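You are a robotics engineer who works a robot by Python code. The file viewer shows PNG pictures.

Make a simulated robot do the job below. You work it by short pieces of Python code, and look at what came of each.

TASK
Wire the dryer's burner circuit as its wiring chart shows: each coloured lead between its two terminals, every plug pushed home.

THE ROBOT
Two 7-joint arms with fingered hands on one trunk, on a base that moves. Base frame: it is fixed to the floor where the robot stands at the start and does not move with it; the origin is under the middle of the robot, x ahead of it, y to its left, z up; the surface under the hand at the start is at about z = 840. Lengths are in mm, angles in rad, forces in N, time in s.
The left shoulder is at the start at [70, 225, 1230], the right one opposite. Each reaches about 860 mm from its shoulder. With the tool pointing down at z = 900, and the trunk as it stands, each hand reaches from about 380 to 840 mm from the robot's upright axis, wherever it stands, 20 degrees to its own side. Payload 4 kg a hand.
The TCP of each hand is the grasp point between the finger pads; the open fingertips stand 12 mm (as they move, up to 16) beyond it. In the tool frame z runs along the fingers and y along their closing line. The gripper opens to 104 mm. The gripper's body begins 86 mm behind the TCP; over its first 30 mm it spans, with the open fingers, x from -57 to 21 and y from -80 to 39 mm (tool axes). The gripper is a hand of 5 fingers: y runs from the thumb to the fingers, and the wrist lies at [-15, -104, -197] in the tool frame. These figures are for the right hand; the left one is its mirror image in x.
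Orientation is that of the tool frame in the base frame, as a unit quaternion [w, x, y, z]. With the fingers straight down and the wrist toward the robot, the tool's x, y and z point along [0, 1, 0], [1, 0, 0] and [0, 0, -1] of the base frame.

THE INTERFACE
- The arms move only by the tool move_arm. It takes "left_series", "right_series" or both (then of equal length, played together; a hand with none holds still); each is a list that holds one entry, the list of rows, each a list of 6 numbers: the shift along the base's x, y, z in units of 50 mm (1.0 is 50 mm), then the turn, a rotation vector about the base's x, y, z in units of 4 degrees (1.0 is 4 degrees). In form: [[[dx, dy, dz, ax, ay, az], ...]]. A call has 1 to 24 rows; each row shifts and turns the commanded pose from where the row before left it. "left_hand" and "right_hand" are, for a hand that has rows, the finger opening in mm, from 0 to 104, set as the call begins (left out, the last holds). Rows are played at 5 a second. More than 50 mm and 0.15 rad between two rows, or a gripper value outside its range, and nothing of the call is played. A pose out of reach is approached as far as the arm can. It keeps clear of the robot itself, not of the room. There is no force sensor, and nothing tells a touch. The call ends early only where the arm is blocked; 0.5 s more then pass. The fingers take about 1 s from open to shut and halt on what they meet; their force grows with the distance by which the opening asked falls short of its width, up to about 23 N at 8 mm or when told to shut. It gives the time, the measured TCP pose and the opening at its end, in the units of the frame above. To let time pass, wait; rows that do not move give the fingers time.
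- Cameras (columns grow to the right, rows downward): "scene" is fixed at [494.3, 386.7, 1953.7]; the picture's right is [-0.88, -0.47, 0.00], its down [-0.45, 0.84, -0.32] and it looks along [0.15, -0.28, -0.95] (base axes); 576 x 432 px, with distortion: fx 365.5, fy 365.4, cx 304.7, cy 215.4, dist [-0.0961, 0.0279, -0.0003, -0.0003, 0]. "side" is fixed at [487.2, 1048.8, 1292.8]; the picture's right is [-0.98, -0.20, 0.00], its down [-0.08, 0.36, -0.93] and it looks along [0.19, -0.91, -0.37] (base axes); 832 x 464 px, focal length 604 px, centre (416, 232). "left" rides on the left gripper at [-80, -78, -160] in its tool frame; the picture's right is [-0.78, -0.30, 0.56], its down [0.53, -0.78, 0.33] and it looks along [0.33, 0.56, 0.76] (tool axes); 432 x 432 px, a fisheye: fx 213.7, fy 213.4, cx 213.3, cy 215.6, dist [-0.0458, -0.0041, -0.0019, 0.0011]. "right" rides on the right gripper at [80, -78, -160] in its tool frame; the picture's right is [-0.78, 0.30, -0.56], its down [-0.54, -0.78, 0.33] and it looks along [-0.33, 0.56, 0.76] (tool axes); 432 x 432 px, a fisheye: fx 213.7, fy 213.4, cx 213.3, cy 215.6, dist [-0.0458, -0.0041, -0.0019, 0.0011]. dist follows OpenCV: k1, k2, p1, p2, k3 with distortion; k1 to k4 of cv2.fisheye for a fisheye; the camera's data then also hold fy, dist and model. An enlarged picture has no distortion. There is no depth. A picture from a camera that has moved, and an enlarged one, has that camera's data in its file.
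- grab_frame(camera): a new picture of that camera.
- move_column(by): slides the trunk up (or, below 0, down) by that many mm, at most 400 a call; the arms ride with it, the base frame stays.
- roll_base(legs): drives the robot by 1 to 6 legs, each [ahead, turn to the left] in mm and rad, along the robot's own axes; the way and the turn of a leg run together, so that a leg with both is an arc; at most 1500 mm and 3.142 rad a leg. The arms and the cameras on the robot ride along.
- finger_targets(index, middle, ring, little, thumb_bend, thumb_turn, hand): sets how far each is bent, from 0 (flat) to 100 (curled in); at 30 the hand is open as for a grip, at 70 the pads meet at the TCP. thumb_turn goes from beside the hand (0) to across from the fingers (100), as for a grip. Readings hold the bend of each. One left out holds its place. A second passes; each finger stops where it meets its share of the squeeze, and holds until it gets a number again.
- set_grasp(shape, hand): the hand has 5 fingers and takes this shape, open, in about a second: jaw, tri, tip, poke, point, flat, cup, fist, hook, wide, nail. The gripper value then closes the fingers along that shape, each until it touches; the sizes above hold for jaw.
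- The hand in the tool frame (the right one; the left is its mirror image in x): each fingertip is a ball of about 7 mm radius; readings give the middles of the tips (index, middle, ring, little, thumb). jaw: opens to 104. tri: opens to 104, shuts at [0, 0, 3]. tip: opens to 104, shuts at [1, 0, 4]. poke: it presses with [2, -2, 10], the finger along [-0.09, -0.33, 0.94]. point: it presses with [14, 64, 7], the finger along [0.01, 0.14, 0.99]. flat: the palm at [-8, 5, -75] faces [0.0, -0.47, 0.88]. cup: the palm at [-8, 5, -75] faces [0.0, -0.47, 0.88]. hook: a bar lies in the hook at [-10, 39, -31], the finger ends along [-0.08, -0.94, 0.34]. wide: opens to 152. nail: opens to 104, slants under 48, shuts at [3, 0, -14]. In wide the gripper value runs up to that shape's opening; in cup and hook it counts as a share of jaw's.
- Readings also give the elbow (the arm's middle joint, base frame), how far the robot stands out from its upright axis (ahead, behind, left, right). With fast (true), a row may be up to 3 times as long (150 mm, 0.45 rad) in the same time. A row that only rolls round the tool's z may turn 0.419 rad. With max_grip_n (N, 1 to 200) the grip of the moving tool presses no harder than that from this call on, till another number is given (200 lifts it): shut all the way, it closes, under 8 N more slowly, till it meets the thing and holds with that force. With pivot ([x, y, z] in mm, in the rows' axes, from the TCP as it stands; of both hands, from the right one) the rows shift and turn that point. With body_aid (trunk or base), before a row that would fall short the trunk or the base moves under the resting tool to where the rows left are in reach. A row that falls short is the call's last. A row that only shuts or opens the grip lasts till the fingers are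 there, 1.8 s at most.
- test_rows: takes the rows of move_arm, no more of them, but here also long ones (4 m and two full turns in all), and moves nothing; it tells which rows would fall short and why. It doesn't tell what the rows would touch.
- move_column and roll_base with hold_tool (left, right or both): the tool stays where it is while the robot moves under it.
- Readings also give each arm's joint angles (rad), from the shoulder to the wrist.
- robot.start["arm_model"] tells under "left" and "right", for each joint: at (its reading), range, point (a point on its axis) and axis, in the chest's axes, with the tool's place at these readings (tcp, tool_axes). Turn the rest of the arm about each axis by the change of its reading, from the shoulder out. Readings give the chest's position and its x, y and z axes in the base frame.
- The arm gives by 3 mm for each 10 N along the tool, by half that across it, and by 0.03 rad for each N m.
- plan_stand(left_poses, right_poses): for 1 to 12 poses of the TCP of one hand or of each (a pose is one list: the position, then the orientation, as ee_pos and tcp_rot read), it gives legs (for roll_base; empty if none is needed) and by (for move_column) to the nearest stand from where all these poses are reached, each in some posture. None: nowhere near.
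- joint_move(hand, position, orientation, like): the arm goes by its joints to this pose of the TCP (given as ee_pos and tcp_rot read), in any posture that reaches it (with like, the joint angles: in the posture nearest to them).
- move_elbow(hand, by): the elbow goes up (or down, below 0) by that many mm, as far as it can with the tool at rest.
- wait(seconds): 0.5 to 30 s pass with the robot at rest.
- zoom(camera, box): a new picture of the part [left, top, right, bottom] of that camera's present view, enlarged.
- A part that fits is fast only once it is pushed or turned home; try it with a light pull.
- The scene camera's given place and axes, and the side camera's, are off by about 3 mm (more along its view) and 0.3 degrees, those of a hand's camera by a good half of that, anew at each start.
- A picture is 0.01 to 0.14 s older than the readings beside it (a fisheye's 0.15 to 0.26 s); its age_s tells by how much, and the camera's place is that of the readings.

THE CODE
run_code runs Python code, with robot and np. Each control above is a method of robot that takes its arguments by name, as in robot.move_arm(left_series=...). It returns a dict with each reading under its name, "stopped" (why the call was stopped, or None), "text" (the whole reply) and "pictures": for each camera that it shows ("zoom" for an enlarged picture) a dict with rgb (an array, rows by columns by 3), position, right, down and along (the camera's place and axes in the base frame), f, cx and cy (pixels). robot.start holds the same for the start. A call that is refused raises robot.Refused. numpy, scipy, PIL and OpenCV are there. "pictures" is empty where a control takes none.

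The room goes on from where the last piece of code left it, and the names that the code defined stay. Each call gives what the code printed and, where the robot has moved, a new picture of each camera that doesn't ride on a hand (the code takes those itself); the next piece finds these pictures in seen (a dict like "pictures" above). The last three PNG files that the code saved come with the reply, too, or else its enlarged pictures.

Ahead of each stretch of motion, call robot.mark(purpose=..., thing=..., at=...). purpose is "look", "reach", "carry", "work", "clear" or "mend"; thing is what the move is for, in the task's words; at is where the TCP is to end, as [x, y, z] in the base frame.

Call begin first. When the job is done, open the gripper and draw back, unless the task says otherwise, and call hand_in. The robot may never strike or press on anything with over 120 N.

Request:
begin()

```text
The code runs in /workdir/runs/start0.
time_s: 0.0
left_ee_pos: [489.9, 270.3, 1112.0]
left_tcp_rot: [0.0, 0.707, 0.707, 0.0]
left_finger_gap: 103.5
left_shape: jaw
left_bend: [30.0, 30.0, 30.0, 30.0, 30.0, 97.0]
left_fingertips: [[-5.4, 57.9, 2.6], [11.3, 59.1, 4.0], [27.6, 60.5, -1.5], [43.4, 57.0, -19.5], [-0.4, -59.3, 1.8]]
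left_joint angles: [0.827, 0.784, -0.298, 2.183, 0.883, -1.955, 0.672]
left_elbow: [257.1, 455.7, 1084.6]
right_ee_pos: [512.3, -82.7, 1171.3]
right_tcp_rot: [-0.001, 0.707, 0.707, 0.001]
right_finger_gap: 103.8
right_shape: jaw
right_bend: [30.0, 30.0, 30.0, 30.0, 30.0, 97.0]
right_fingertips: [[6.3, 57.8, 2.9], [-11.4, 59.6, 4.3], [-28.0, 58.9, 0.3], [-43.0, 56.8, -19.4], [-0.3, -58.6, 0.9]]
right_joint angles: [1.613, 0.548, -1.159, 1.976, -2.023, 1.817, -1.88]
right_elbow: [363.9, -382.1, 1250.9]
trunk travel left (down, up): [-725.0, 215.0]
robot x, y, heading: [-1.6, 0.1, 0.001]
stands out: [588.0, 270.0, 534.0, 454.0]
chest position: [-0.0, 0.2, 1229.7]
chest axes: [[1.0, 0.0, -0.0002], [0.0, 1.0, -0.0001], [0.0002, 0.0001, 1.0]]
at 0 s; pictures: scene, side
```

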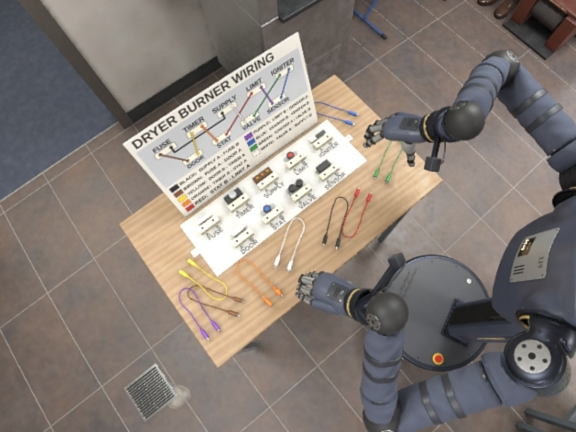

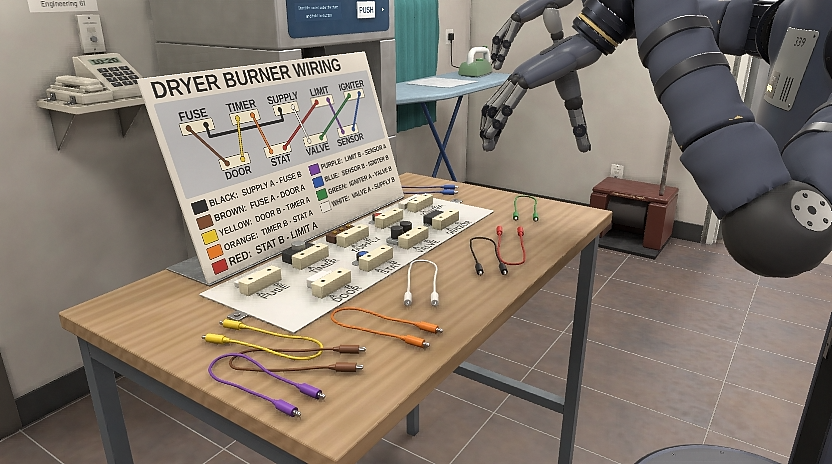

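```python
import numpy as np, cv2
from PIL import Image
print(robot.start.keys())
print(robot.start['arm_model'])
def save(p,name):
    Image.fromarray(p['rgb']).save(name)
r=robot.zoom(camera='side',box=[130,40,430,290]); save(r['pictures']['zoom'],'a.png'); print({k:v for k,v in r['pictures']['zoom'].items() if k!='rgb'}, r['pictures']['zoom']['rgb'].shape)
r=robot.zoom(camera='side',box=[190,170,510,350]); save(r['pictures']['zoom'],'b.png')
r=robot.zoom(camera='scene',box=[170,110,380,290]); save(r['pictures']['zoom'],'c.png')
print(r['text'])
```

```text
dict_keys(['stopped', 'text', 'time_s', 'left_ee_pos', 'left_tcp_rot', 'left_finger_gap', 'left_shape', 'left_bend', 'left_fingertips', 'left_joint angles', 'left_elbow', 'right_ee_pos', 'right_tcp_rot', 'right_finger_gap', 'right_shape', 'right_bend', 'right_fingertips', 'right_joint angles', 'right_elbow', 'trunk travel left (down, up)', 'robot x, y, heading', 'stands out', 'chest position', 'chest axes', 'pictures', 'arm_model'])
{'left': {'at': [0.82659, 0.7833, -0.29863, 2.18376, 0.88296, -1.95512, 0.67125], 'range': [[-1.15192, 2.96706], [-0.40143, 2.56563], [-2.56563, 2.56563], [0.03491, 2.51327], [-2.86234, 2.86234], [-2.00713, 2.00713], [-3.00197, 3.00197]], 'point': [[69.8, 154.9, 0.1], [69.8, 224.9, 0.1], [121.4, 294.8, -47.4], [257.8, 453.6, -147.0], [310.7, 405.6, -75.3], [385.4, 284.1, 79.9], [418.5, 284.1, 35.9]], 'axis': [[0.0, -1.0, -0.0001], [0.6772, -0.0001, 0.7358], [-0.5214, -0.7056, 0.4798], [0.297, -0.6772, -0.6732], [-0.3544, 0.5764, -0.7363], [-0.4965, -0.7833, -0.3742], [-0.6017, -0.0002, 0.7987]], 'slides': [False, False, False, False, False, False, False], 'tcp': [489.9, 269.1, -117.4], 'tool_axes': [[-0.0005, 1.0, -0.0001], [1.0, 0.0005, -0.0002], [-0.0002, -0.0001, -1.0]]}, 'right': {'at':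 [1.61216, 0.54873, -1.15977, 1.97484, -2.02249, 1.81636, -1.87937], 'range': [[-1.15192, 2.96706], [-0.40143, 2.56563], [-2.56563, 2.56563], [0.03491, 2.51327], [-2.86234, 2.86234], [-2.00713, 2.00713], [-3.00197, 3.00197]], 'point': [[69.8, -155.1, 0.1], [69.8, -225.1, 0.1], [154.2, -276.7, 3.6], [360.3, -381.6, 20.1], [388.4, -293.3, 60.9], [407.1, -98.5, 139.2], [440.2, -98.5, 95.3]], 'axis': [[0.0, -1.0, -0.0001], [0.0415, 0.0001, -0.9991], [0.8525, -0.5216, 0.0354], [-0.2463, -0.341, 0.9072], [0.0888, 0.9242, 0.3715], [-0.7609, 0.3036, -0.5735], [0.602, 0.0002, -0.7985]], 'slides': [False, False, False, False, False, False, False], 'tcp': [511.6, -83.5, -58.0], 'tool_axes': [[-0.0002, 1.0, 0.0], [1.0, 0.0002, 0.0002], [0.0002, 0.0, -1.0]]}}
{'position': array([ 487.2, 1048.8, 1292.8]), 'right': array([-0.9788, -0.2047,  0.    ]), 'down': array([-0.0758,  0.3623, -0.929 ]), 'along': array([ 0.1902, -0.9093, -0.3701]), 'f': 1120.4, 'cx': 668.4, 'cy': 356.4, 'age_s': 0.03} (464, 832, 3)
2.37 times; it has an f, cx and cy of its own
at 0 s; pictures: a.png, b.png, c.png
```

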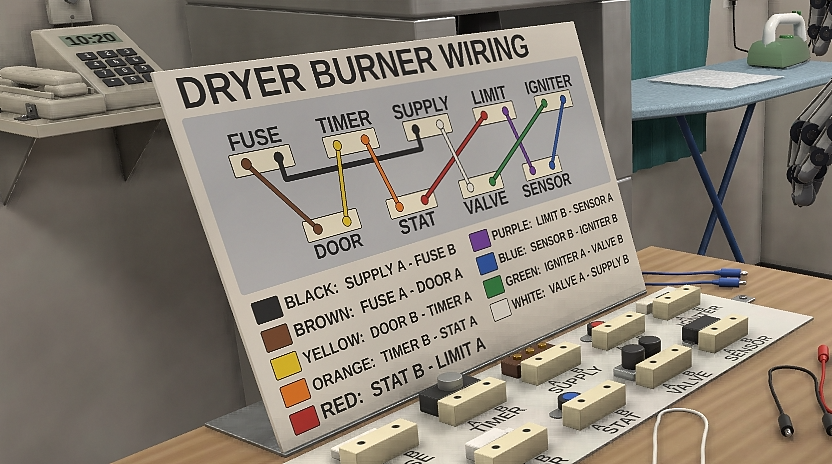

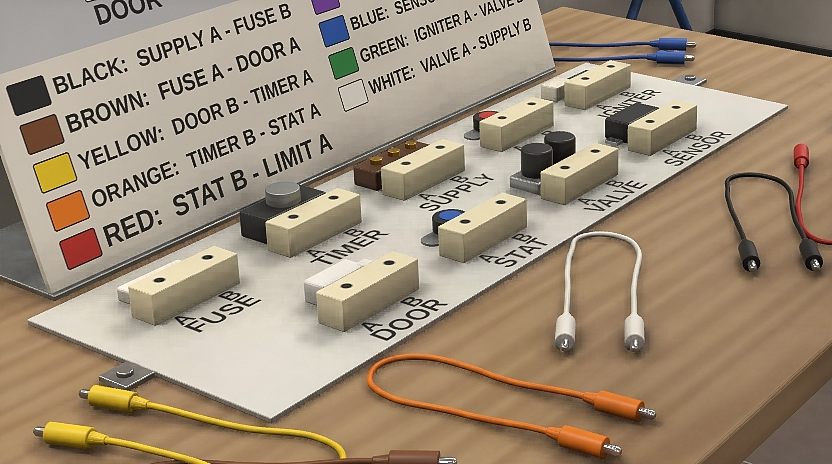

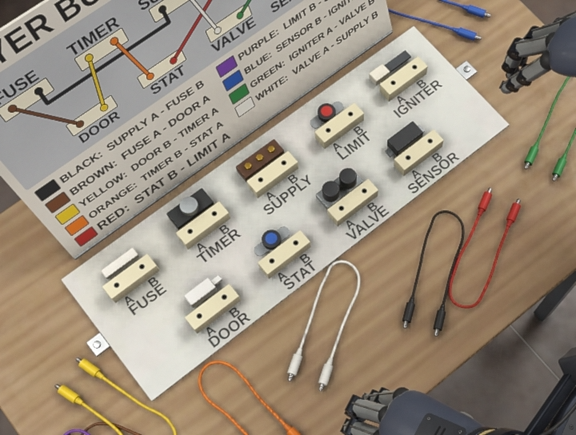

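```python
Z={}
def zoom(cam,box,name):
    r=robot.zoom(camera=cam,box=box); p=r['pictures']['zoom']; Z[name]=p; save(p,name+'.png'); return p
zoom('side',[190,310,370,430],'s1')
zoom('side',[380,180,560,360],'s2')
zoom('scene',[165,245,295,345],'c1')
```

```text
at 0 s; pictures: s1.png, s2.png, c1.png
```

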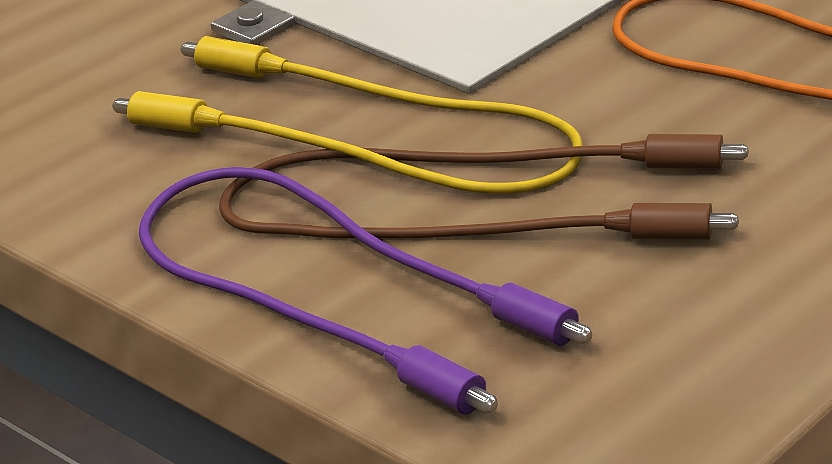

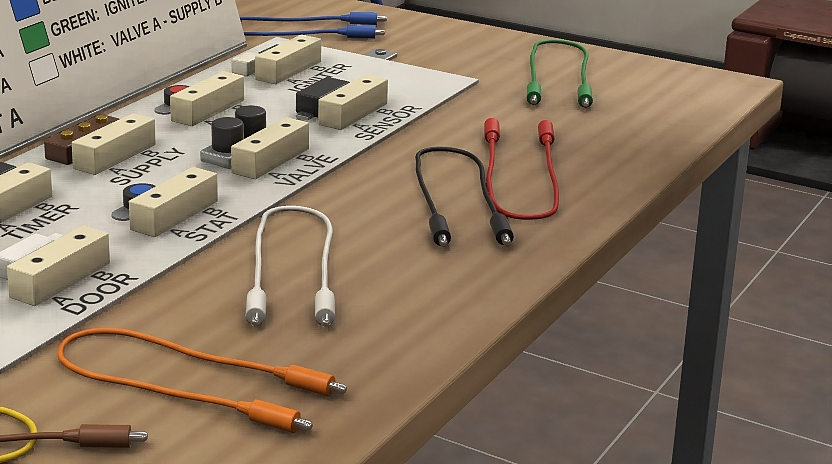

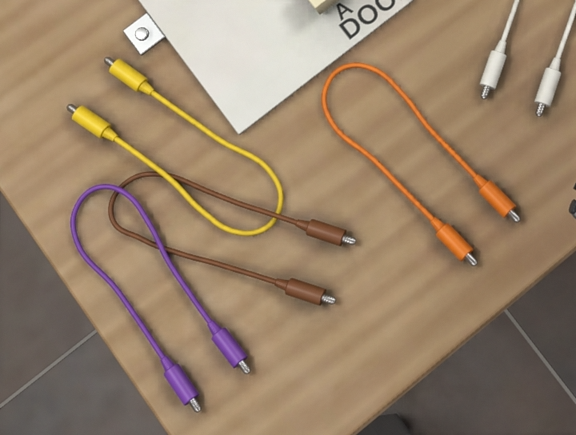

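```python
zoom('scene',[300,90,430,190],'c2')
r=robot.grab_frame(camera='left'); save(r['pictures']['left'],'l.png'); print({k:v for k,v in r['pictures']['left'].items() if k!='rgb'})
r=robot.grab_frame(camera='right'); save(r['pictures']['right'],'r.png')
print({k:v for k,v in robot.start['pictures']['scene'].items() if k!='rgb'})
print({k:v for k,v in robot.start['pictures']['side'].items() if k!='rgb'})
```

```text
{'position': array([ 411.7,  189.8, 1272.4]), 'right': array([-0.2977, -0.7752, -0.5573]), 'down': array([-0.7766,  0.5362, -0.3308]), 'along': array([ 0.5552,  0.3343, -0.7616]), 'f': 213.7, 'cx': 213.3, 'cy': 215.6, 'fy': 213.4, 'dist': array([-0.0458, -0.0041, -0.0019,  0.0011]), 'model': 'fisheye', 'age_s': 0.197}
{'position': array([ 494.3,  386.7, 1953.7]), 'right': array([-0.8828, -0.4698,  0.    ]), 'down': array([-0.4458,  0.8377, -0.3154]), 'along': array([ 0.1482, -0.2785, -0.949 ]), 'f': 365.5, 'cx': 304.7, 'cy': 215.4, 'fy': 365.4, 'dist': array([-0.0961,  0.0279, -0.0003, -0.0003,  0.    ]), 'model': 'radial', 'age_s': 0.047}
{'position': array([ 487.2, 1048.8, 1292.8]), 'right': array([-0.9788, -0.2047,  0.    ]), 'down': array([-0.0758,  0.3623, -0.929 ]), 'along': array([ 0.1902, -0.9093, -0.3701]), 'f': 603.7, 'cx': 416.0, 'cy': 232.0, 'age_s': 0.03}
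at 0 s; pictures: c2.png, l.png, r.png
```

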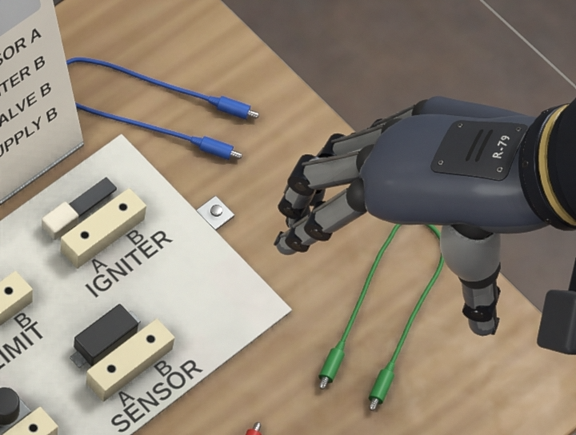

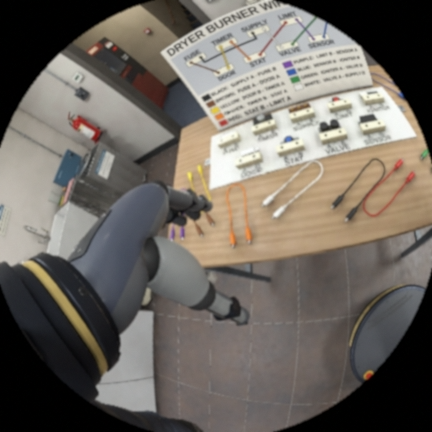

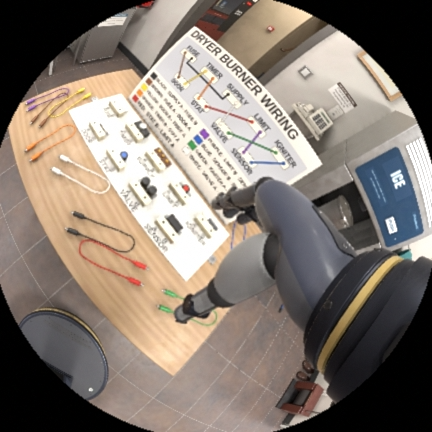

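```python
from scipy.spatial.transform import Rotation as Rot
from scipy.optimize import least_squares
np.set_printoptions(precision=2,suppress=True,linewidth=150)
def camR(p): return np.array([p['right'],p['down'],p['along']],float)
def ray(p,uv):
    u,v=uv
    fy=p.get('fy',p['f'])
    m=p.get('model')
    K=np.array([[p['f'],0,p['cx']],[0,fy,p['cy']],[0,0,1.]])
    if m=='fisheye':
        x,y=cv2.fisheye.undistortPoints(np.array([[[u,v]]],float),K,np.array(p['dist'],float))[0,0]
    elif m=='radial':
        x,y=cv2.undistortPoints(np.array([[[u,v]]],float),K,np.array(p['dist'],float))[0,0]
    else: x,y=(u-p['cx'])/p['f'],(v-p['cy'])/fy
    d=camR(p).T@np.array([x,y,1.]); return np.array(p['position'],float),d/np.linalg.norm(d)
def proj(p,X):
    X=np.atleast_2d(np.array(X,float)); c=(X-p['position'])@camR(p).T
    fy=p.get('fy',p['f']); m=p.get('model')
    K=np.array([[p['f'],0,p['cx']],[0,fy,p['cy']],[0,0,1.]])
    if m=='fisheye':
        o=cv2.fisheye.projectPoints(c[None],np.zeros(3),np.zeros(3),K,np.array(p['dist'],float))[0][0]
    elif m=='radial':
        o=cv2.projectPoints(c,np.zeros(3),np.zeros(3),K,np.array(p['dist'],float))[0][:,0]
    else: o=np.c_[c[:,0]/c[:,2]*p['f']+p['cx'],c[:,1]/c[:,2]*fy+p['cy']]
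    return o if len(o)>1 else o[0]
def onz(p,uv,z):
    o,d=ray(p,uv); return o+d*(z-o[2])/d[2]
def tri(obs):
    A=np.zeros((3,3));b=np.zeros(3);rs=[]
    for p,uv in obs:
        o,d=ray(p,uv);M=np.eye(3)-np.outer(d,d);A+=M;b+=M@o;rs.append((o,M))
    X=np.linalg.solve(A,b); return X,np.array([np.linalg.norm(M@(X-o)) for o,M in rs])
zoom('scene',[185,180,293,261],'cb1')
zoom('scene',[262,120,370,201],'cb2')
zoom('side',[220,215,400,315],'sb1')
print({k:v for k,v in Z['cb1'].items() if k!='rgb'})
```

```text
{'position': array([ 494.3,  386.7, 1953.7]), 'right': array([-0.88, -0.47,  0.  ]), 'down': array([-0.45,  0.84, -0.32]), 'along': array([ 0.15, -0.28, -0.95]), 'f': 1925.4, 'cx': 637.5, 'cy': 190.1, 'age_s': 0.047}
at 0 s; pictures: cb1.png, cb2.png, sb1.png
```

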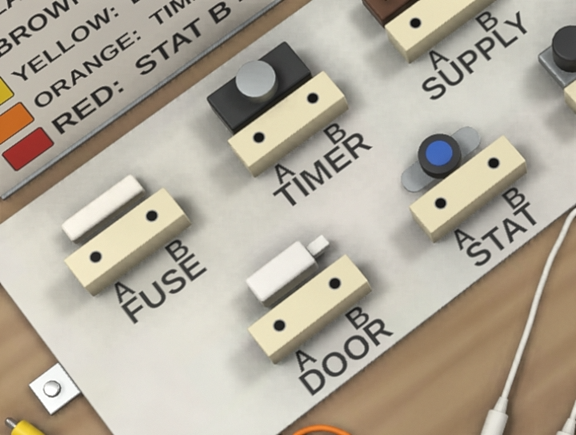

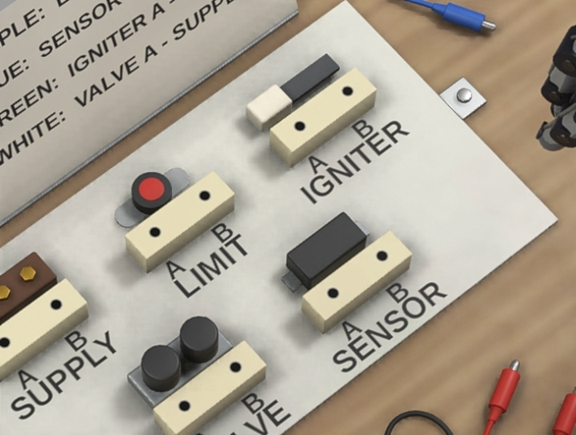

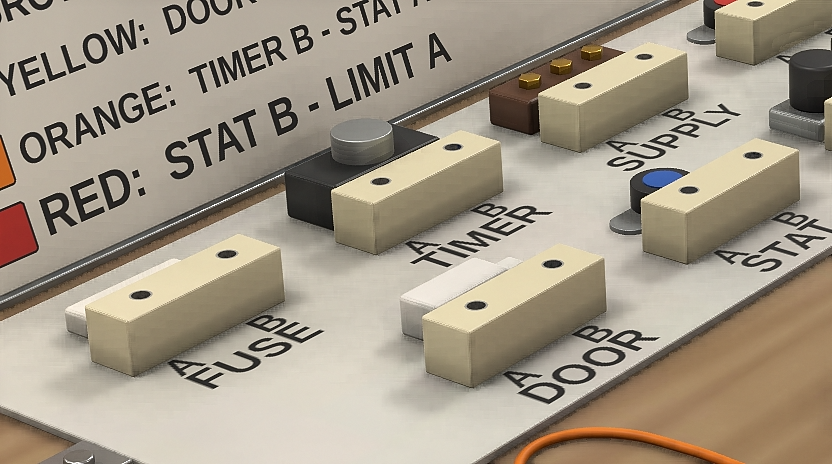

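```python
zoom('side',[325,180,475,264],'sb2')
zoom('left',[205,75,405,195],'lb')
zoom('right',[75,90,235,260],'rb')
print({k:v for k,v in Z['lb'].items() if k!='rgb'})
```

```text
{'position': array([ 411.7,  189.8, 1272.4]), 'right': array([-0.3 , -0.78, -0.56]), 'down': array([-0.78,  0.54, -0.33]), 'along': array([ 0.56,  0.33, -0.76]), 'f': 197.1, 'cx': 9.1, 'cy': 422.5, 'age_s': 0.197}
at 0 s; pictures: sb2.png, lb.png, rb.png
```

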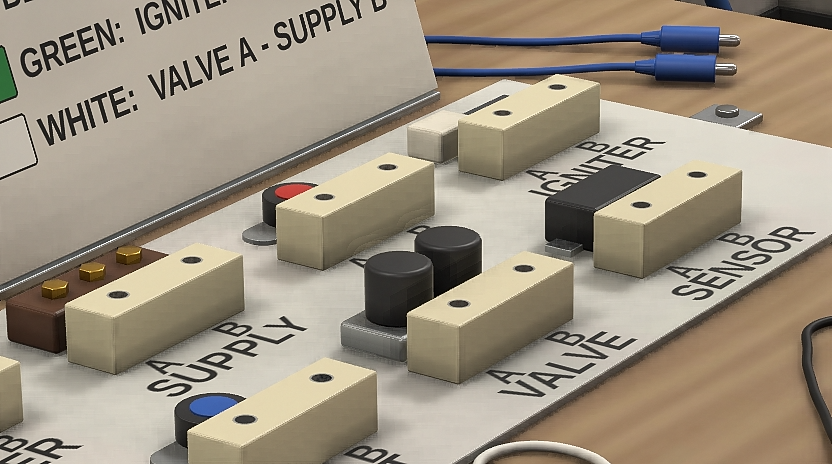

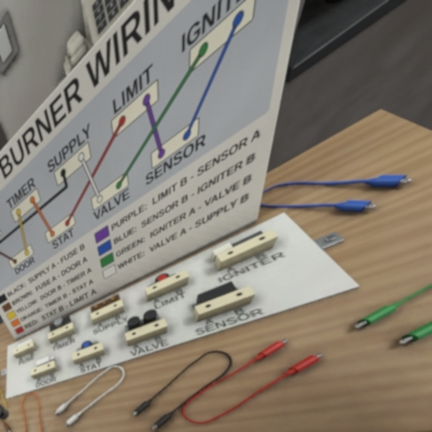

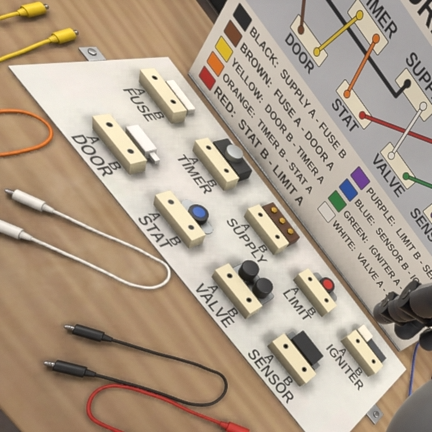

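```python
def dark(p,uv,r=9,it=3):
    g=p['rgb'].astype(float).mean(2); u,v=uv
    for _ in range(it):
        yy,xx=np.mgrid[0:g.shape[0],0:g.shape[1]]
        m=((xx-u)**2+(yy-v)**2)<=r*r
        gm=g[m]; bg=np.percentile(gm,85); lo=gm.min()
        w=np.clip((bg-gm)/(bg-lo)-0.25,0,0.45)
        u=(xx[m]*w).sum()/w.sum(); v=(yy[m]*w).sum()/w.sum()
    return np.array([u,v])
sc={'FUSE_A':('cb1',95,257),'FUSE_B':('cb1',152,216),'DOOR_A':('cb1',279,325),'DOOR_B':('cb1',335,284),'TIMER_A':('cb1',259,137),'TIMER_B':('cb1',313,98),'STAT_A':('cb1',441,203),'STAT_B':('cb1',493,162),'SUPPLY_A':('cb1',415,23),'SUPPLY_B':('cb2',56,304),'LIMIT_A':('cb2',155,232),'LIMIT_B':('cb2',205,195),'VALVE_A':('cb2',184,405),'VALVE_B':('cb2',235,367),'IGNITER_A':('cb2',300,126),'IGNITER_B':('cb2',347,91),'SENSOR_A':('cb2',333,293),'SENSOR_B':('cb2',382,256)}
sd={'FUSE_A':('sb1',141,295),'FUSE_B':('sb1',227,254),'DOOR_A':('sb1',477,305),'DOOR_B':('sb1',552,264),'TIMER_A':('sb1',380,181),'TIMER_B':('sb1',453,147),'STAT_A':('sb1',688,190),'STAT_B':('sb1',752,155),'SUPPLY_A':('sb2',118,295),'SUPPLY_B':('sb2',191,260),'LIMIT_A':('sb2',324,197),'LIMIT_B':('sb2',387,167),'VALVE_A':('sb2',459,303),'VALVE_B':('sb2',524,268),'IGNITER_A':('sb2',502,113),'IGNITER_B':('sb2',556,87),'SENSOR_A':('sb2',640,205),'SENSOR_B':('sb2',696,174)}
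H0={};HO={}
for k in sc:
    a=dark(Z[sc[k][0]],sc[k][1:]); b=dark(Z[sd[k][0]],sd[k][1:],r=11)
    HO[k]=[(Z[sc[k][0]],a),(Z[sd[k][0]],b)]
    X,res=tri(HO[k]); H0[k]=X; print(k,X,res,a,b)
```

```text
FUSE_A [924.89 253.62 867.31] [1.12 1.12] [ 95.25 256.49] [140.27 294.58]
FUSE_B [909.63 216.76 867.26] [0.97 0.97] [151.35 215.41] [226.5  253.78]
DOOR_A [808.05 238.56 867.72] [0.89 0.89] [278.94 325.03] [475.72 305.12]
DOOR_B [792.8  201.72 867.68] [0.73 0.73] [334.36 283.01] [552.25 263.6 ]
TIMER_A [879.87 144.94 867.2 ] [0.68 0.68] [258.43 137.01] [380.24 180.96]
TIMER_B [864.55 108.14 867.22] [0.53 0.53] [312.27  97.71] [452.62 146.67]
STAT_A [763.08 129.88 867.59] [0.44 0.44] [440.15 202.78] [688.6  189.72]
STAT_B [747.83  93.14 867.61] [0.3 0.3] [493.17 162.59] [752.61 154.95]
SUPPLY_A [834.82  36.33 867.07] [0.27 0.27] [414.98  22.54] [117.72 294.29]
SUPPLY_B [819.57  -0.42 867.02] [0.18 0.18] [ 55.67 304.14] [191.24 259.68]
LIMIT_A [789.86 -72.14 867.09] [0.07 0.07] [154.54 231.66] [323.9  196.59]
LIMIT_B [ 774.63 -108.97  867.05] [0.21 0.21] [204.29 195.2 ] [387.08 166.69]
VALVE_A [718.15  21.48 867.49] [0.08 0.08] [184.02 405.5 ] [458.46 303.25]
VALVE_B [702.95 -15.34 867.42] [0.04 0.04] [235.05 366.68] [523.42 268.08]
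IGNITER_A [ 744.91 -180.66  866.92] [0.49 0.49] [299.37 125.71] [501.85 112.63]
IGNITER_B [ 729.69 -217.45  866.9 ] [0.6 0.6] [347.15  90.67] [556.83  86.62]
SENSOR_A [673.27 -87.   867.39] [0.29 0.29] [332.58 292.71] [640.8 204.5]
SENSOR_B [ 658.06 -123.79  867.36] [0.39 0.39] [381.58 255.46] [696.71 174.25]
at 0 s; pictures: none, as the robot has not moved
```

```python
zoom('scene',[172,290,268,362],'cp1')
zoom('side',[240,345,380,423],'sp1')
zoom('scene',[168,245,264,317],'cp2')
```

```text
at 0 s; pictures: cp1.png, sp1.png, cp2.png
```

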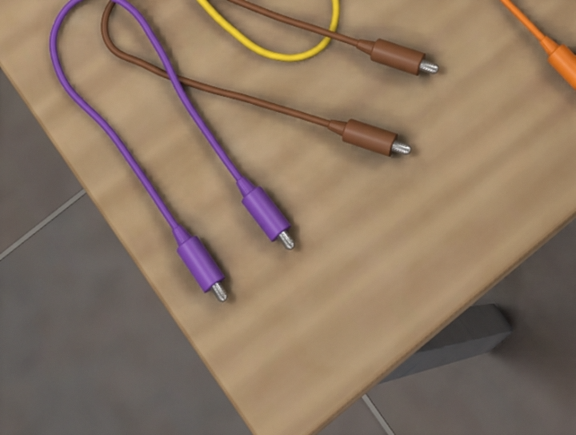

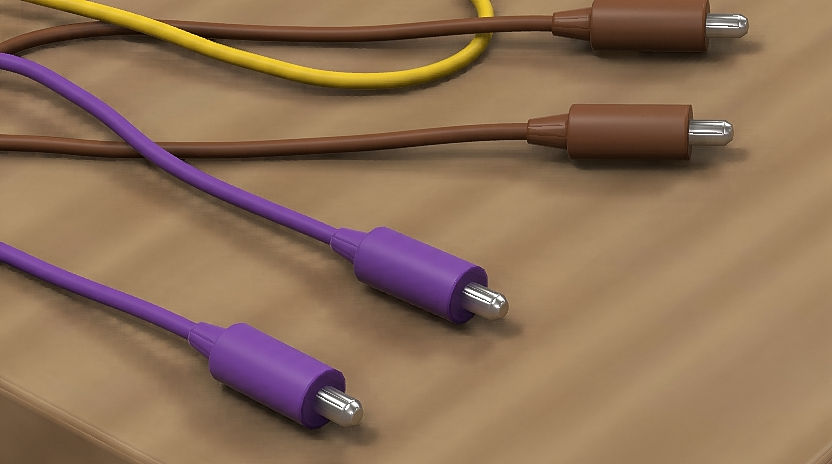

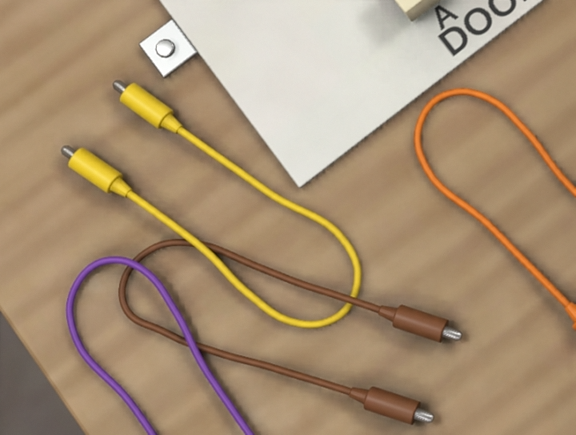

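```python
c,s=Z['cp1'],Z['sp1']
for n,a,b in [('br2 tip',(411,150),(734,132)),('br2 front',(393,145),(689,132)),('br2 back',(346,131),(569,131)),('br2 relief',(331,125),(528,131)),('br1 tip',(438,70),(748,25)),('pu1 tip',(292,249),(507,308)),('pu2 tip',(225,301),(361,415))]:
    print(n,*tri([(c,a),(s,b)]))
X=tri([(c,(369,138)),(s,(629,131))])[0]; dist=(X-s['position'])@s['along']; print('mm/px',dist/s['f'], 'dia',56*dist/s['f'],'pin',25*dist/s['f'])
zoom('scene',[232,245,328,317],'cp3')
zoom('scene',[310,180,406,252],'cp4')
zoom('scene',[320,95,440,185],'cp5')
```

```text
br2 tip [687.18 425.92 848.5 ] [1.39 1.39]
br2 front [696.53 428.11 848.65] [1.37 1.37]
br2 back [721.42 433.47 848.98] [1.15 1.15]
br2 relief [730.06 434.6  848.49] [0.94 0.94]
br1 tip [695.68 385.43 848.66] [1.23 1.23]
pu1 tip [714.21 494.63 849.56] [1.94 1.94]
pu2 tip [730.4  531.06 849.4 ] [2.02 2.02]
mm/px 0.21417245818445385 dia 11.993657658329417 pin 5.354311454611346
at 0 s; pictures: cp3.png, cp4.png, cp5.png
```

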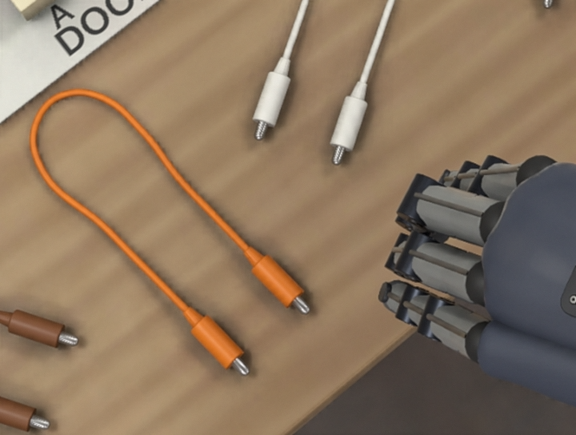

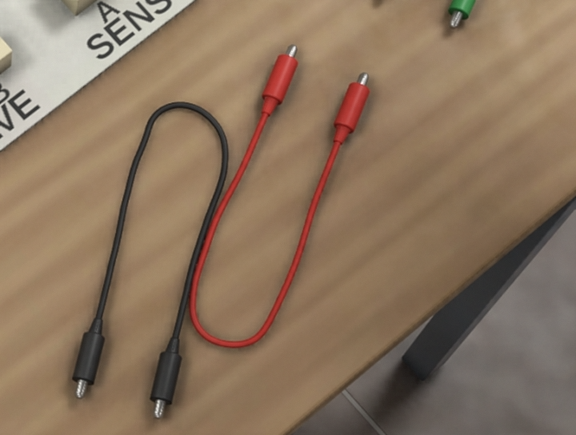

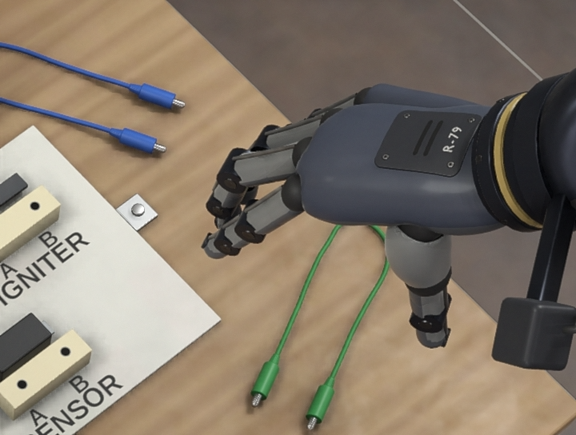

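```python
zp=847.5
pl={'purple1':('cp1',(292,249),(243,181)),'purple2':('cp1',(225,301),(177,229)),'brown1':('cp1',(438,70),(358,44)),'brown2':('cp1',(411,150),(331,125)),
'yellow1':('cp2',(114,83),(179,130)),'yellow2':('cp2',(62,148),(130,194)),'orange1':('cp3',(309,312),(249,251)),'orange2':('cp3',(247,373),(188,310)),
'white1':('cp3',(258,139),(286,57)),'white2':('cp3',(336,165),(362,81)),'black1':('cp4',(79,398),(99,319)),'black2':('cp4',(158,418),(175,337)),
'red1':('cp4',(294,45),(266,113)),'red2':('cp4',(365,73),(338,142)),'green1':('cp5',(254,407),(277,354)),'green2':('cp5',(309,431),(331,378)),'blue1':('cp5',(185,105),(130,89)),'blue2':('cp5',(166,150),(110,131))}
P0={}
for k,(n,a,b) in pl.items():
    A=onz(Z[n],a,zp);B=onz(Z[n],b,zp);d=(A-B)/np.linalg.norm(A-B)
    P0[k]=((A+B)/2,d); print(k,(A+B)/2,'ang',round(np.degrees(np.arctan2(d[1],d[0])),1),'len',round(np.linalg.norm(A-B),1))
def clen(n,pts): 
    X=np.array([onz(Z[n],q,843) for q in pts]); return np.linalg.norm(np.diff(X,axis=0),axis=1).sum()
print('orange',clen('cp3',[(249,251),(175,173),(140,130),(110,100),(80,91),(55,98),(37,120),(35,150),(55,187),(110,232),(188,310)]))
print('black',clen('cp4',[(99,319),(125,200),(150,120),(162,107),(182,104),(210,117),(225,150),(220,190),(200,245),(175,337)]))
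print('red',clen('cp4',[(266,113),(240,172),(215,220),(195,290),(195,325),(212,342),(238,345),(262,333),(290,275),(312,207),(338,142)]))
print('yellow',clen('cp2',[(179,130),(280,197),(330,225),(355,260),(357,290),(340,317),(315,325),(280,315),(210,255),(130,194)]))
print('chart dist')
W={'black':('SUPPLY_A','FUSE_B'),'brown':('FUSE_A','DOOR_A'),'yellow':('DOOR_B','TIMER_A'),'orange':('TIMER_B','STAT_A'),'red':('STAT_B','LIMIT_A'),'purple':('LIMIT_B','SENSOR_A'),'blue':('SENSOR_B','IGNITER_B'),'green':('IGNITER_A','VALVE_B'),'white':('VALVE_A','SUPPLY_B')}
for k,(a,b) in W.items(): print(k,np.linalg.norm(H0[a]-H0[b]))
sce=robot.start['pictures']['scene']; sid=robot.start['pictures']['side']
for n,a,b in [('chart TL',(124,141),(139,79)),('chart TR',(298,33),(364,52)),('chart BL',(184,214),(207,285)),('chart BR',(317,123),(403,196)),('table FL',(120,223),(60,313)),('table NL',(220,366),None),('table NR',(442,179),(612,212)),('table FR',(335,75),None)]:
    print(n, tri([(sce,a),(sid,b)]) if b else onz(sce,a,841))
# top-down orthophoto
def ortho(p,z,x0=450,x1=1100,y0=-450,y1=650,res=1.0):
    xs=np.arange(x1,x0,-res); ys=np.arange(y1,y0,-res)
    YY,XX=np.meshgrid(ys,xs); Xs=np.c_[XX.ravel(),YY.ravel(),np.full(XX.size,z)]
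    uv=proj(p,Xs).reshape(*XX.shape,2).astype(np.float32)
    return cv2.remap(p['rgb'],uv[...,0],uv[...,1],cv2.INTER_CUBIC)
pz=zoom('scene',[110,60,450,380],'call')
Image.fromarray(ortho(pz,845,x0=400)).save('o.png')
```

```text
purple1 [736.27 487.23 847.5 ] ang 157.8 len 42.6
purple2 [752.78 523.1  847.5 ] ang 156.3 len 43.6
brown1 [718.75 389.74 847.5 ] ang -169.3 len 44.0
brown2 [709.98 430.54 847.5 ] ang -168.5 len 43.3
yellow1 [903.52 361.84 847.5 ] ang -6.2 len 44.1
yellow2 [907.82 402.4  847.5 ] ang -4.2 len 44.7
orange1 [623.26 312.66 847.5 ] ang 163.6 len 43.1
orange2 [635.87 352.68 847.5 ] ang 162.8 len 43.1
white1 [672.02 233.03 847.5 ] ang 100.6 len 44.8
white2 [630.74 225.76 847.5 ] ang 101.6 len 45.3
black1 [573.56 102.7  847.5 ] ang 103.3 len 44.2
black2 [533.14  92.78 847.5 ] ang 104.9 len 44.7
red1 [552.91 -86.93 847.5 ] ang -85.1 len 43.6
red2 [511.33 -90.13 847.5 ] ang -84.8 len 43.7
green1 [ 524.83 -179.73  847.5 ] ang 93.4 len 45.3
green2 [ 483.16 -180.87  847.5 ] ang 93.6 len 44.8
blue1 [ 693.59 -354.6   847.5 ] ang -170.9 len 43.1
blue2 [ 690.13 -313.74  847.5 ] ang -173.6 len 44.2
orange 282.29375463735664
black 285.21625835844327
red 286.99617910591206
yellow 285.0002429946748
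chart dist
black 195.32810168224907
brown 117.80995851755998
yellow 103.9500598954888
orange 103.77980925232099
red 170.5340448379402
purple 103.71490580343557
blue 117.91472011559817
green 170.55841566615078
white 103.76768758010287
chart TL (array([1108.08,  194.62, 1166.32]), array([0.77, 0.77]))
chart TR (array([ 889.08, -310.92, 1165.68]), array([2.2, 2.2]))
chart BL (array([1014.19,  239.06,  839.77]), array([2.34, 2.34]))
chart BR (array([ 790.42, -258.84,  848.5 ]), array([1.34, 1.34]))
table FL (array([1188.68,  365.41,  836.16]), array([1.76, 1.76]))
table NL [668.53 577.4  841.  ]
table NR (array([ 320.03, -272.35,  838.94]), array([0.11, 0.11]))
table FR [ 827.92 -481.54  841.  ]
at 0 s; pictures: call.png, o.png
```

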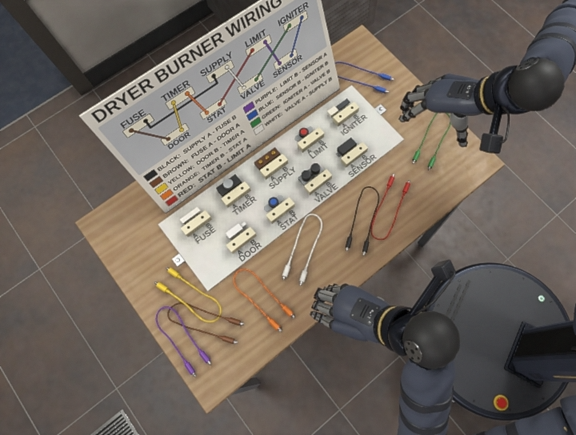

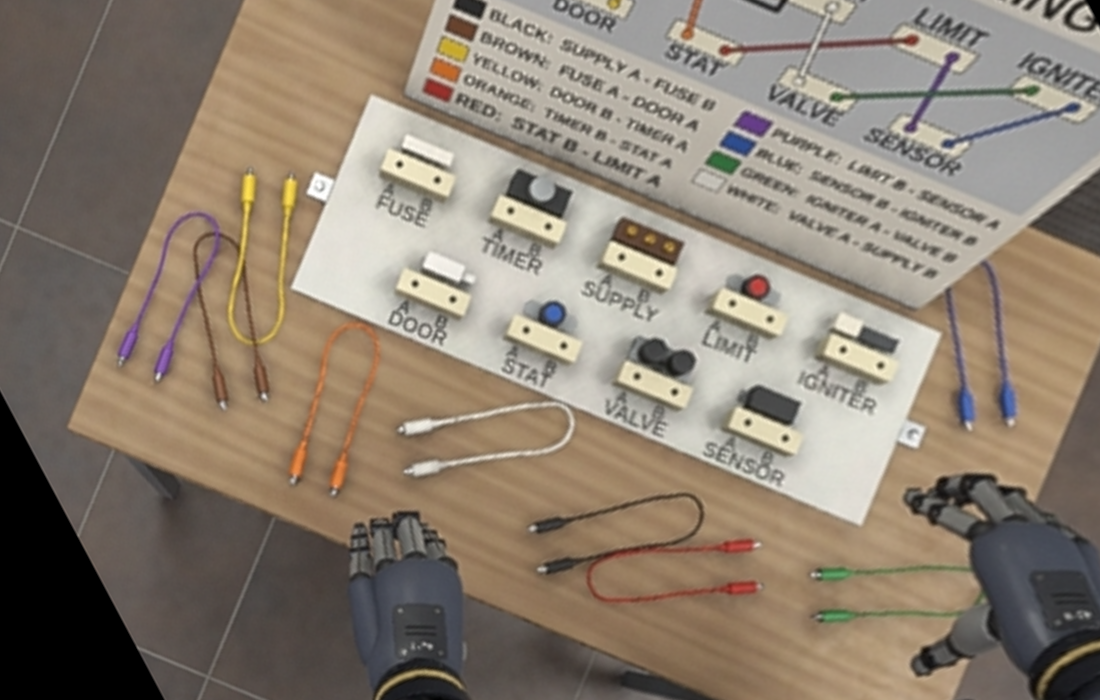

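```python
robot.mark(purpose='reach',thing='first lead plug',at=[512,-83,1171])
r=robot.set_grasp(shape='tip',hand='right'); print(r['text'])
zoom('scene',[350,100,455,180],'h1')
zoom('side',[470,0,640,140],'h2')
r=robot.grab_frame(camera='right'); save(r['pictures']['right'],'r.png')
```

```text
time_s: 0.9
left_ee_pos: [489.8, 270.3, 1112.0]
left_tcp_rot: [0.0, 0.707, 0.707, 0.0]
left_finger_gap: 103.5
left_shape: jaw
left_bend: [30.0, 30.0, 30.0, 30.0, 30.0, 97.0]
left_fingertips: [[-5.4, 57.9, 2.6], [11.3, 59.1, 4.0], [27.6, 60.5, -1.5], [43.4, 57.0, -19.5], [-0.4, -59.3, 1.8]]
left_joint angles: [0.827, 0.784, -0.298, 2.183, 0.883, -1.955, 0.672]
left_elbow: [257.1, 455.7, 1084.6]
right_ee_pos: [512.1, -82.7, 1171.4]
right_tcp_rot: [-0.001, 0.707, 0.707, 0.001]
right_finger_gap: 103.3
right_shape: tip
right_bend: [31.0, 90.0, 92.0, 92.0, 30.0, 97.0]
right_fingertips: [[0.3, 57.6, 3.6], [-9.4, -3.6, -42.2], [-25.4, -7.7, -50.2], [-35.7, -8.8, -54.8], [-0.3, -58.6, 0.9]]
right_joint angles: [1.613, 0.548, -1.159, 1.976, -2.023, 1.817, -1.88]
right_elbow: [363.9, -382.1, 1250.9]
trunk travel left (down, up): [-725.0, 215.0]
robot x, y, heading: [-1.6, 0.1, 0.001]
stands out: [579.0, 270.0, 534.0, 454.0]
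chest position: [-0.0, 0.2, 1229.7]
chest axes: [[1.0, 0.0, -0.0001], [0.0, 1.0, -0.0001], [0.0001, 0.0001, 1.0]]
at 1 s; pictures: scene, side, h1.png, h2.png, r.png
```

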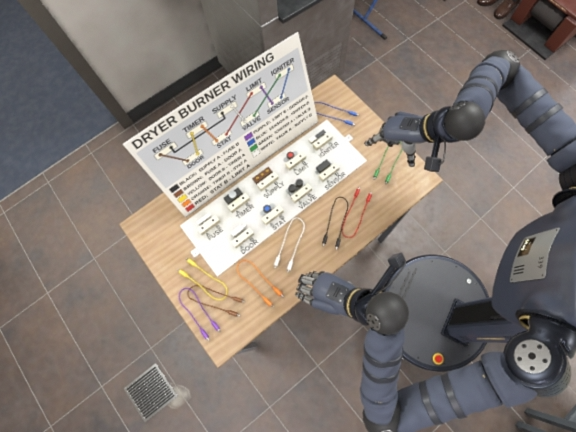

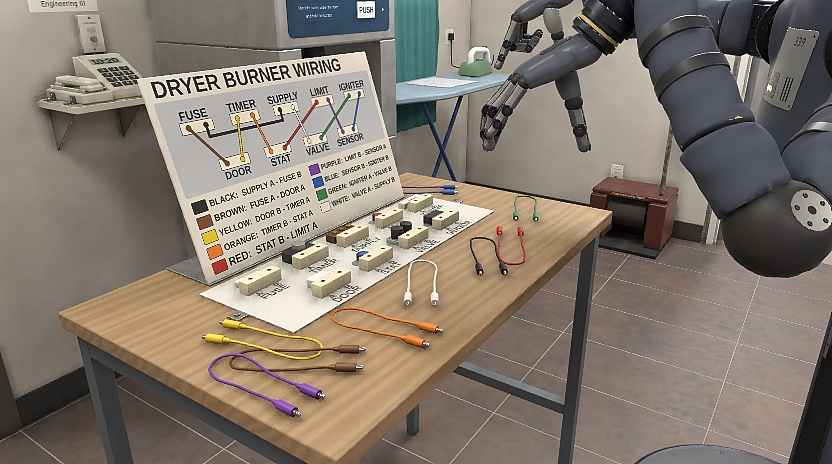

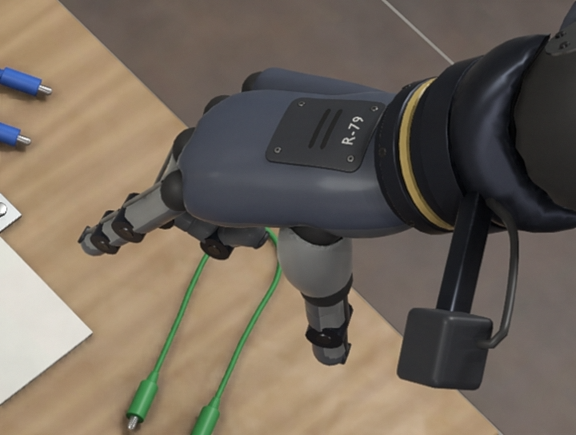

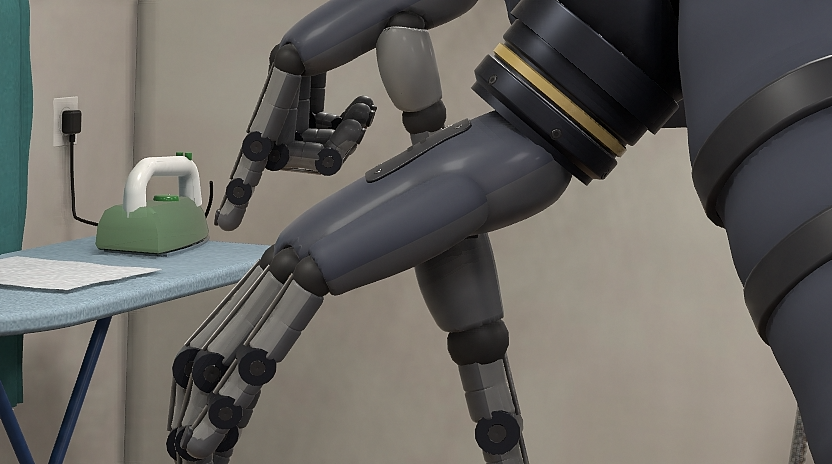

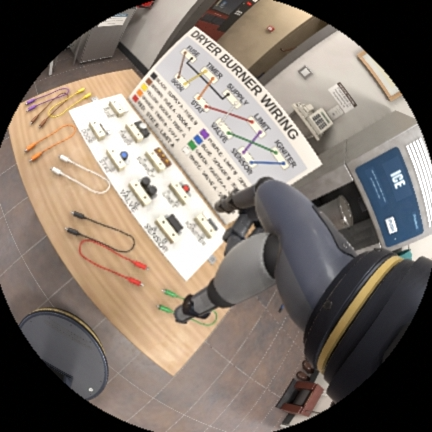

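```python
def Rq(q): return Rot.from_quat([q[1],q[2],q[3],q[0]]).as_matrix()
def qR(R):
    q=Rot.from_matrix(R).as_quat(); return [q[3],q[0],q[1],q[2]]
def pose(r,h): return np.array(r[h+'_ee_pos'],float),Rq(r[h+'_tcp_rot'])
p=zoom('side',[480,0,600,70],'h2'); st=r
T,R=pose(r,'right')
img=p['rgb'].copy()
for t in r['right_fingertips']:
    uv=proj(p,T+R@np.array(t)); cv2.circle(img,tuple(int(round(a)) for a in uv),4,(255,0,0),-1)
for y in range(-60,81,20):
    for z in range(-100,21,20):
        uv=proj(p,T+R@np.array([0,y,z])); cv2.circle(img,tuple(int(round(a)) for a in uv),2,(0,255,0) if (y or z) else (255,255,0),-1)
Image.fromarray(img).save('h2.png')
p=zoom('right',[150,160,290,340],'h3')
img=p['rgb'].copy()
for t in r['right_fingertips']:
    uv=proj(p,T+R@np.array(t)); cv2.circle(img,tuple(int(round(a)) for a in uv),3,(255,0,0),-1)
Image.fromarray(img).save('h3.png')
p=zoom('side',[470,60,610,165],'h4')
T,R=pose(r,'left')
img=p['rgb'].copy()
for t in r['left_fingertips']:
    uv=proj(p,T+R@np.array(t)); cv2.circle(img,tuple(int(round(a)) for a in uv),3,(255,0,0),-1)
Image.fromarray(img).save('h4.png')
```

```text
Traceback (most recent call last):
  File "code11", line 7, in <module>
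    T,R=pose(r,'right')
        ~~~~^^^^^^^^^^^
  File "code11", line 5, in pose
    def pose(r,h): return np.array(r[h+'_ee_pos'],float),Rq(r[h+'_tcp_rot'])
                                   ~^^^^^^^^^^^^^
KeyError: 'right_ee_pos'
at 1 s; pictures: h2.png
```

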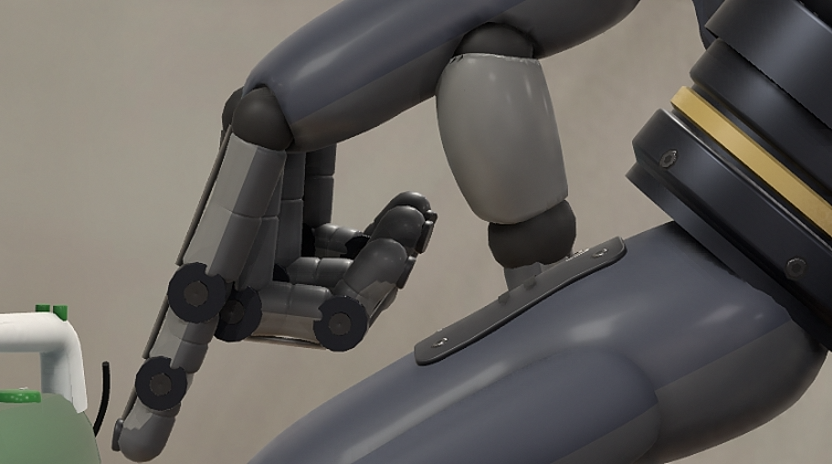

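```python
st=dict(robot.start)
st.update({'right_ee_pos':[512.1,-82.7,1171.4],'right_fingertips':[[0.3,57.6,3.6],[-9.4,-3.6,-42.2],[-25.4,-7.7,-50.2],[-35.7,-8.8,-54.8],[-0.3,-58.6,0.9]]})
r=st
p=Z['h2']
T,R=pose(r,'right')
img=p['rgb'].copy()
for t in r['right_fingertips']:
    uv=proj(p,T+R@np.array(t)); cv2.circle(img,tuple(int(round(a)) for a in uv),4,(255,0,0),-1)
for y in range(-60,81,20):
    for z in range(-100,21,20):
        uv=proj(p,T+R@np.array([0,y,z])); cv2.circle(img,tuple(int(round(a)) for a in uv),2,(0,255,0) if (y or z) else (255,255,0),-1)
Image.fromarray(img).save('h2.png')
p=zoom('right',[150,160,290,340],'h3')
img=p['rgb'].copy()
for t in r['right_fingertips']:
    uv=proj(p,T+R@np.array(t)); cv2.circle(img,tuple(int(round(a)) for a in uv),3,(255,0,0),-1)
Image.fromarray(img).save('h3.png')
p=zoom('side',[470,60,610,165],'h4')
T,R=pose(r,'left')
img=p['rgb'].copy()
for t in r['left_fingertips']:
    uv=proj(p,T+R@np.array(t)); cv2.circle(img,tuple(int(round(a)) for a in uv),3,(255,0,0),-1)
Image.fromarray(img).save('h4.png')
```

```text
at 1 s; pictures: h2.png, h3.png, h4.png
```

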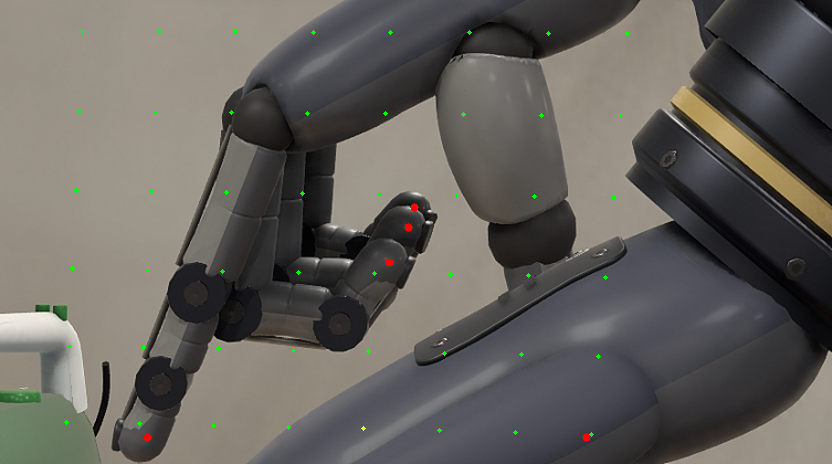

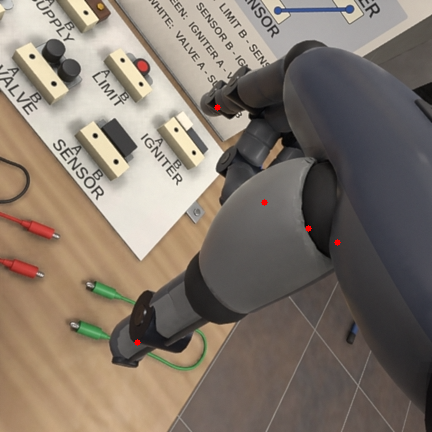

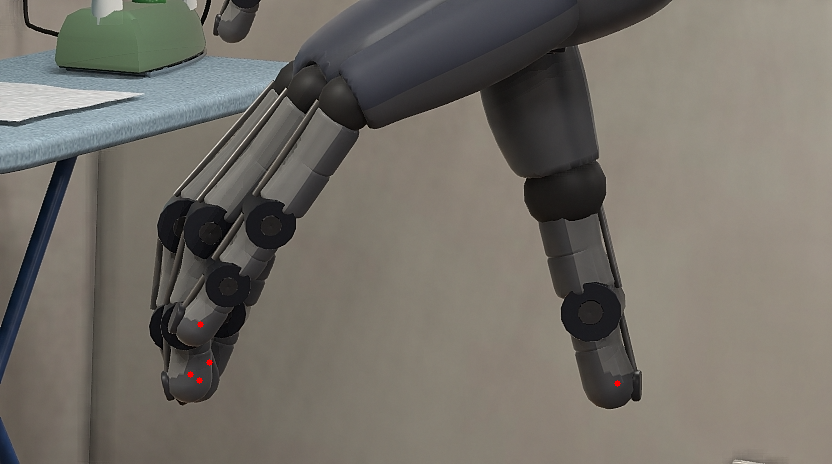

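```python
CAM={'scene':robot.start['pictures']['scene'],'side':robot.start['pictures']['side']}
def frame(cam):
    if cam in CAM: return CAM[cam]
    p=robot.grab_frame(camera=cam)['pictures'][cam]; p['cam']=cam; return p
SZ={'scene':(576,432),'side':(832,464),'left':(432,432),'right':(432,432)}
def zoom_at(cam,X,mag=6,fr=None,name=None):
    fr=fr or frame(cam); u,v=proj(fr,X); w,h=SZ[cam]; bw,bh=w/mag/2,h/mag/2
    u=min(max(u,bw),w-bw); v=min(max(v,bh),h-bh)
    p=robot.zoom(camera=cam,box=[int(round(u-bw)),int(round(v-bh)),int(round(u+bw)),int(round(v+bh))])['pictures']['zoom']; p['cam']=cam
    if name: Z[name]=p
    return p
blocks=['FUSE','DOOR','TIMER','STAT','SUPPLY','VALVE','LIMIT','SENSOR','IGNITER']
tiles=[];V0={}
for cam in ['right','left']:
    fr=frame(cam)
    for b in blocks:
        p=zoom_at(cam,(H0[b+'_A']+H0[b+'_B'])/2,fr=fr); V0[cam,b]=p
        img=p['rgb'].copy()
        for s in 'AB':
            uv=proj(p,H0[b+'_'+s]); cv2.circle(img,tuple(int(round(a)) for a in uv),2,(255,0,0),-1)
        c=proj(p,(H0[b+'_A']+H0[b+'_B'])/2).astype(int); c=np.clip(c,110,322)
        tiles.append(img[c[1]-110:c[1]+110,c[0]-110:c[0]+110])
Image.fromarray(np.vstack([np.hstack(tiles[i*6:i*6+6]) for i in range(3)])).save('t.png')
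```

```text
at 1 s; pictures: t.png
```

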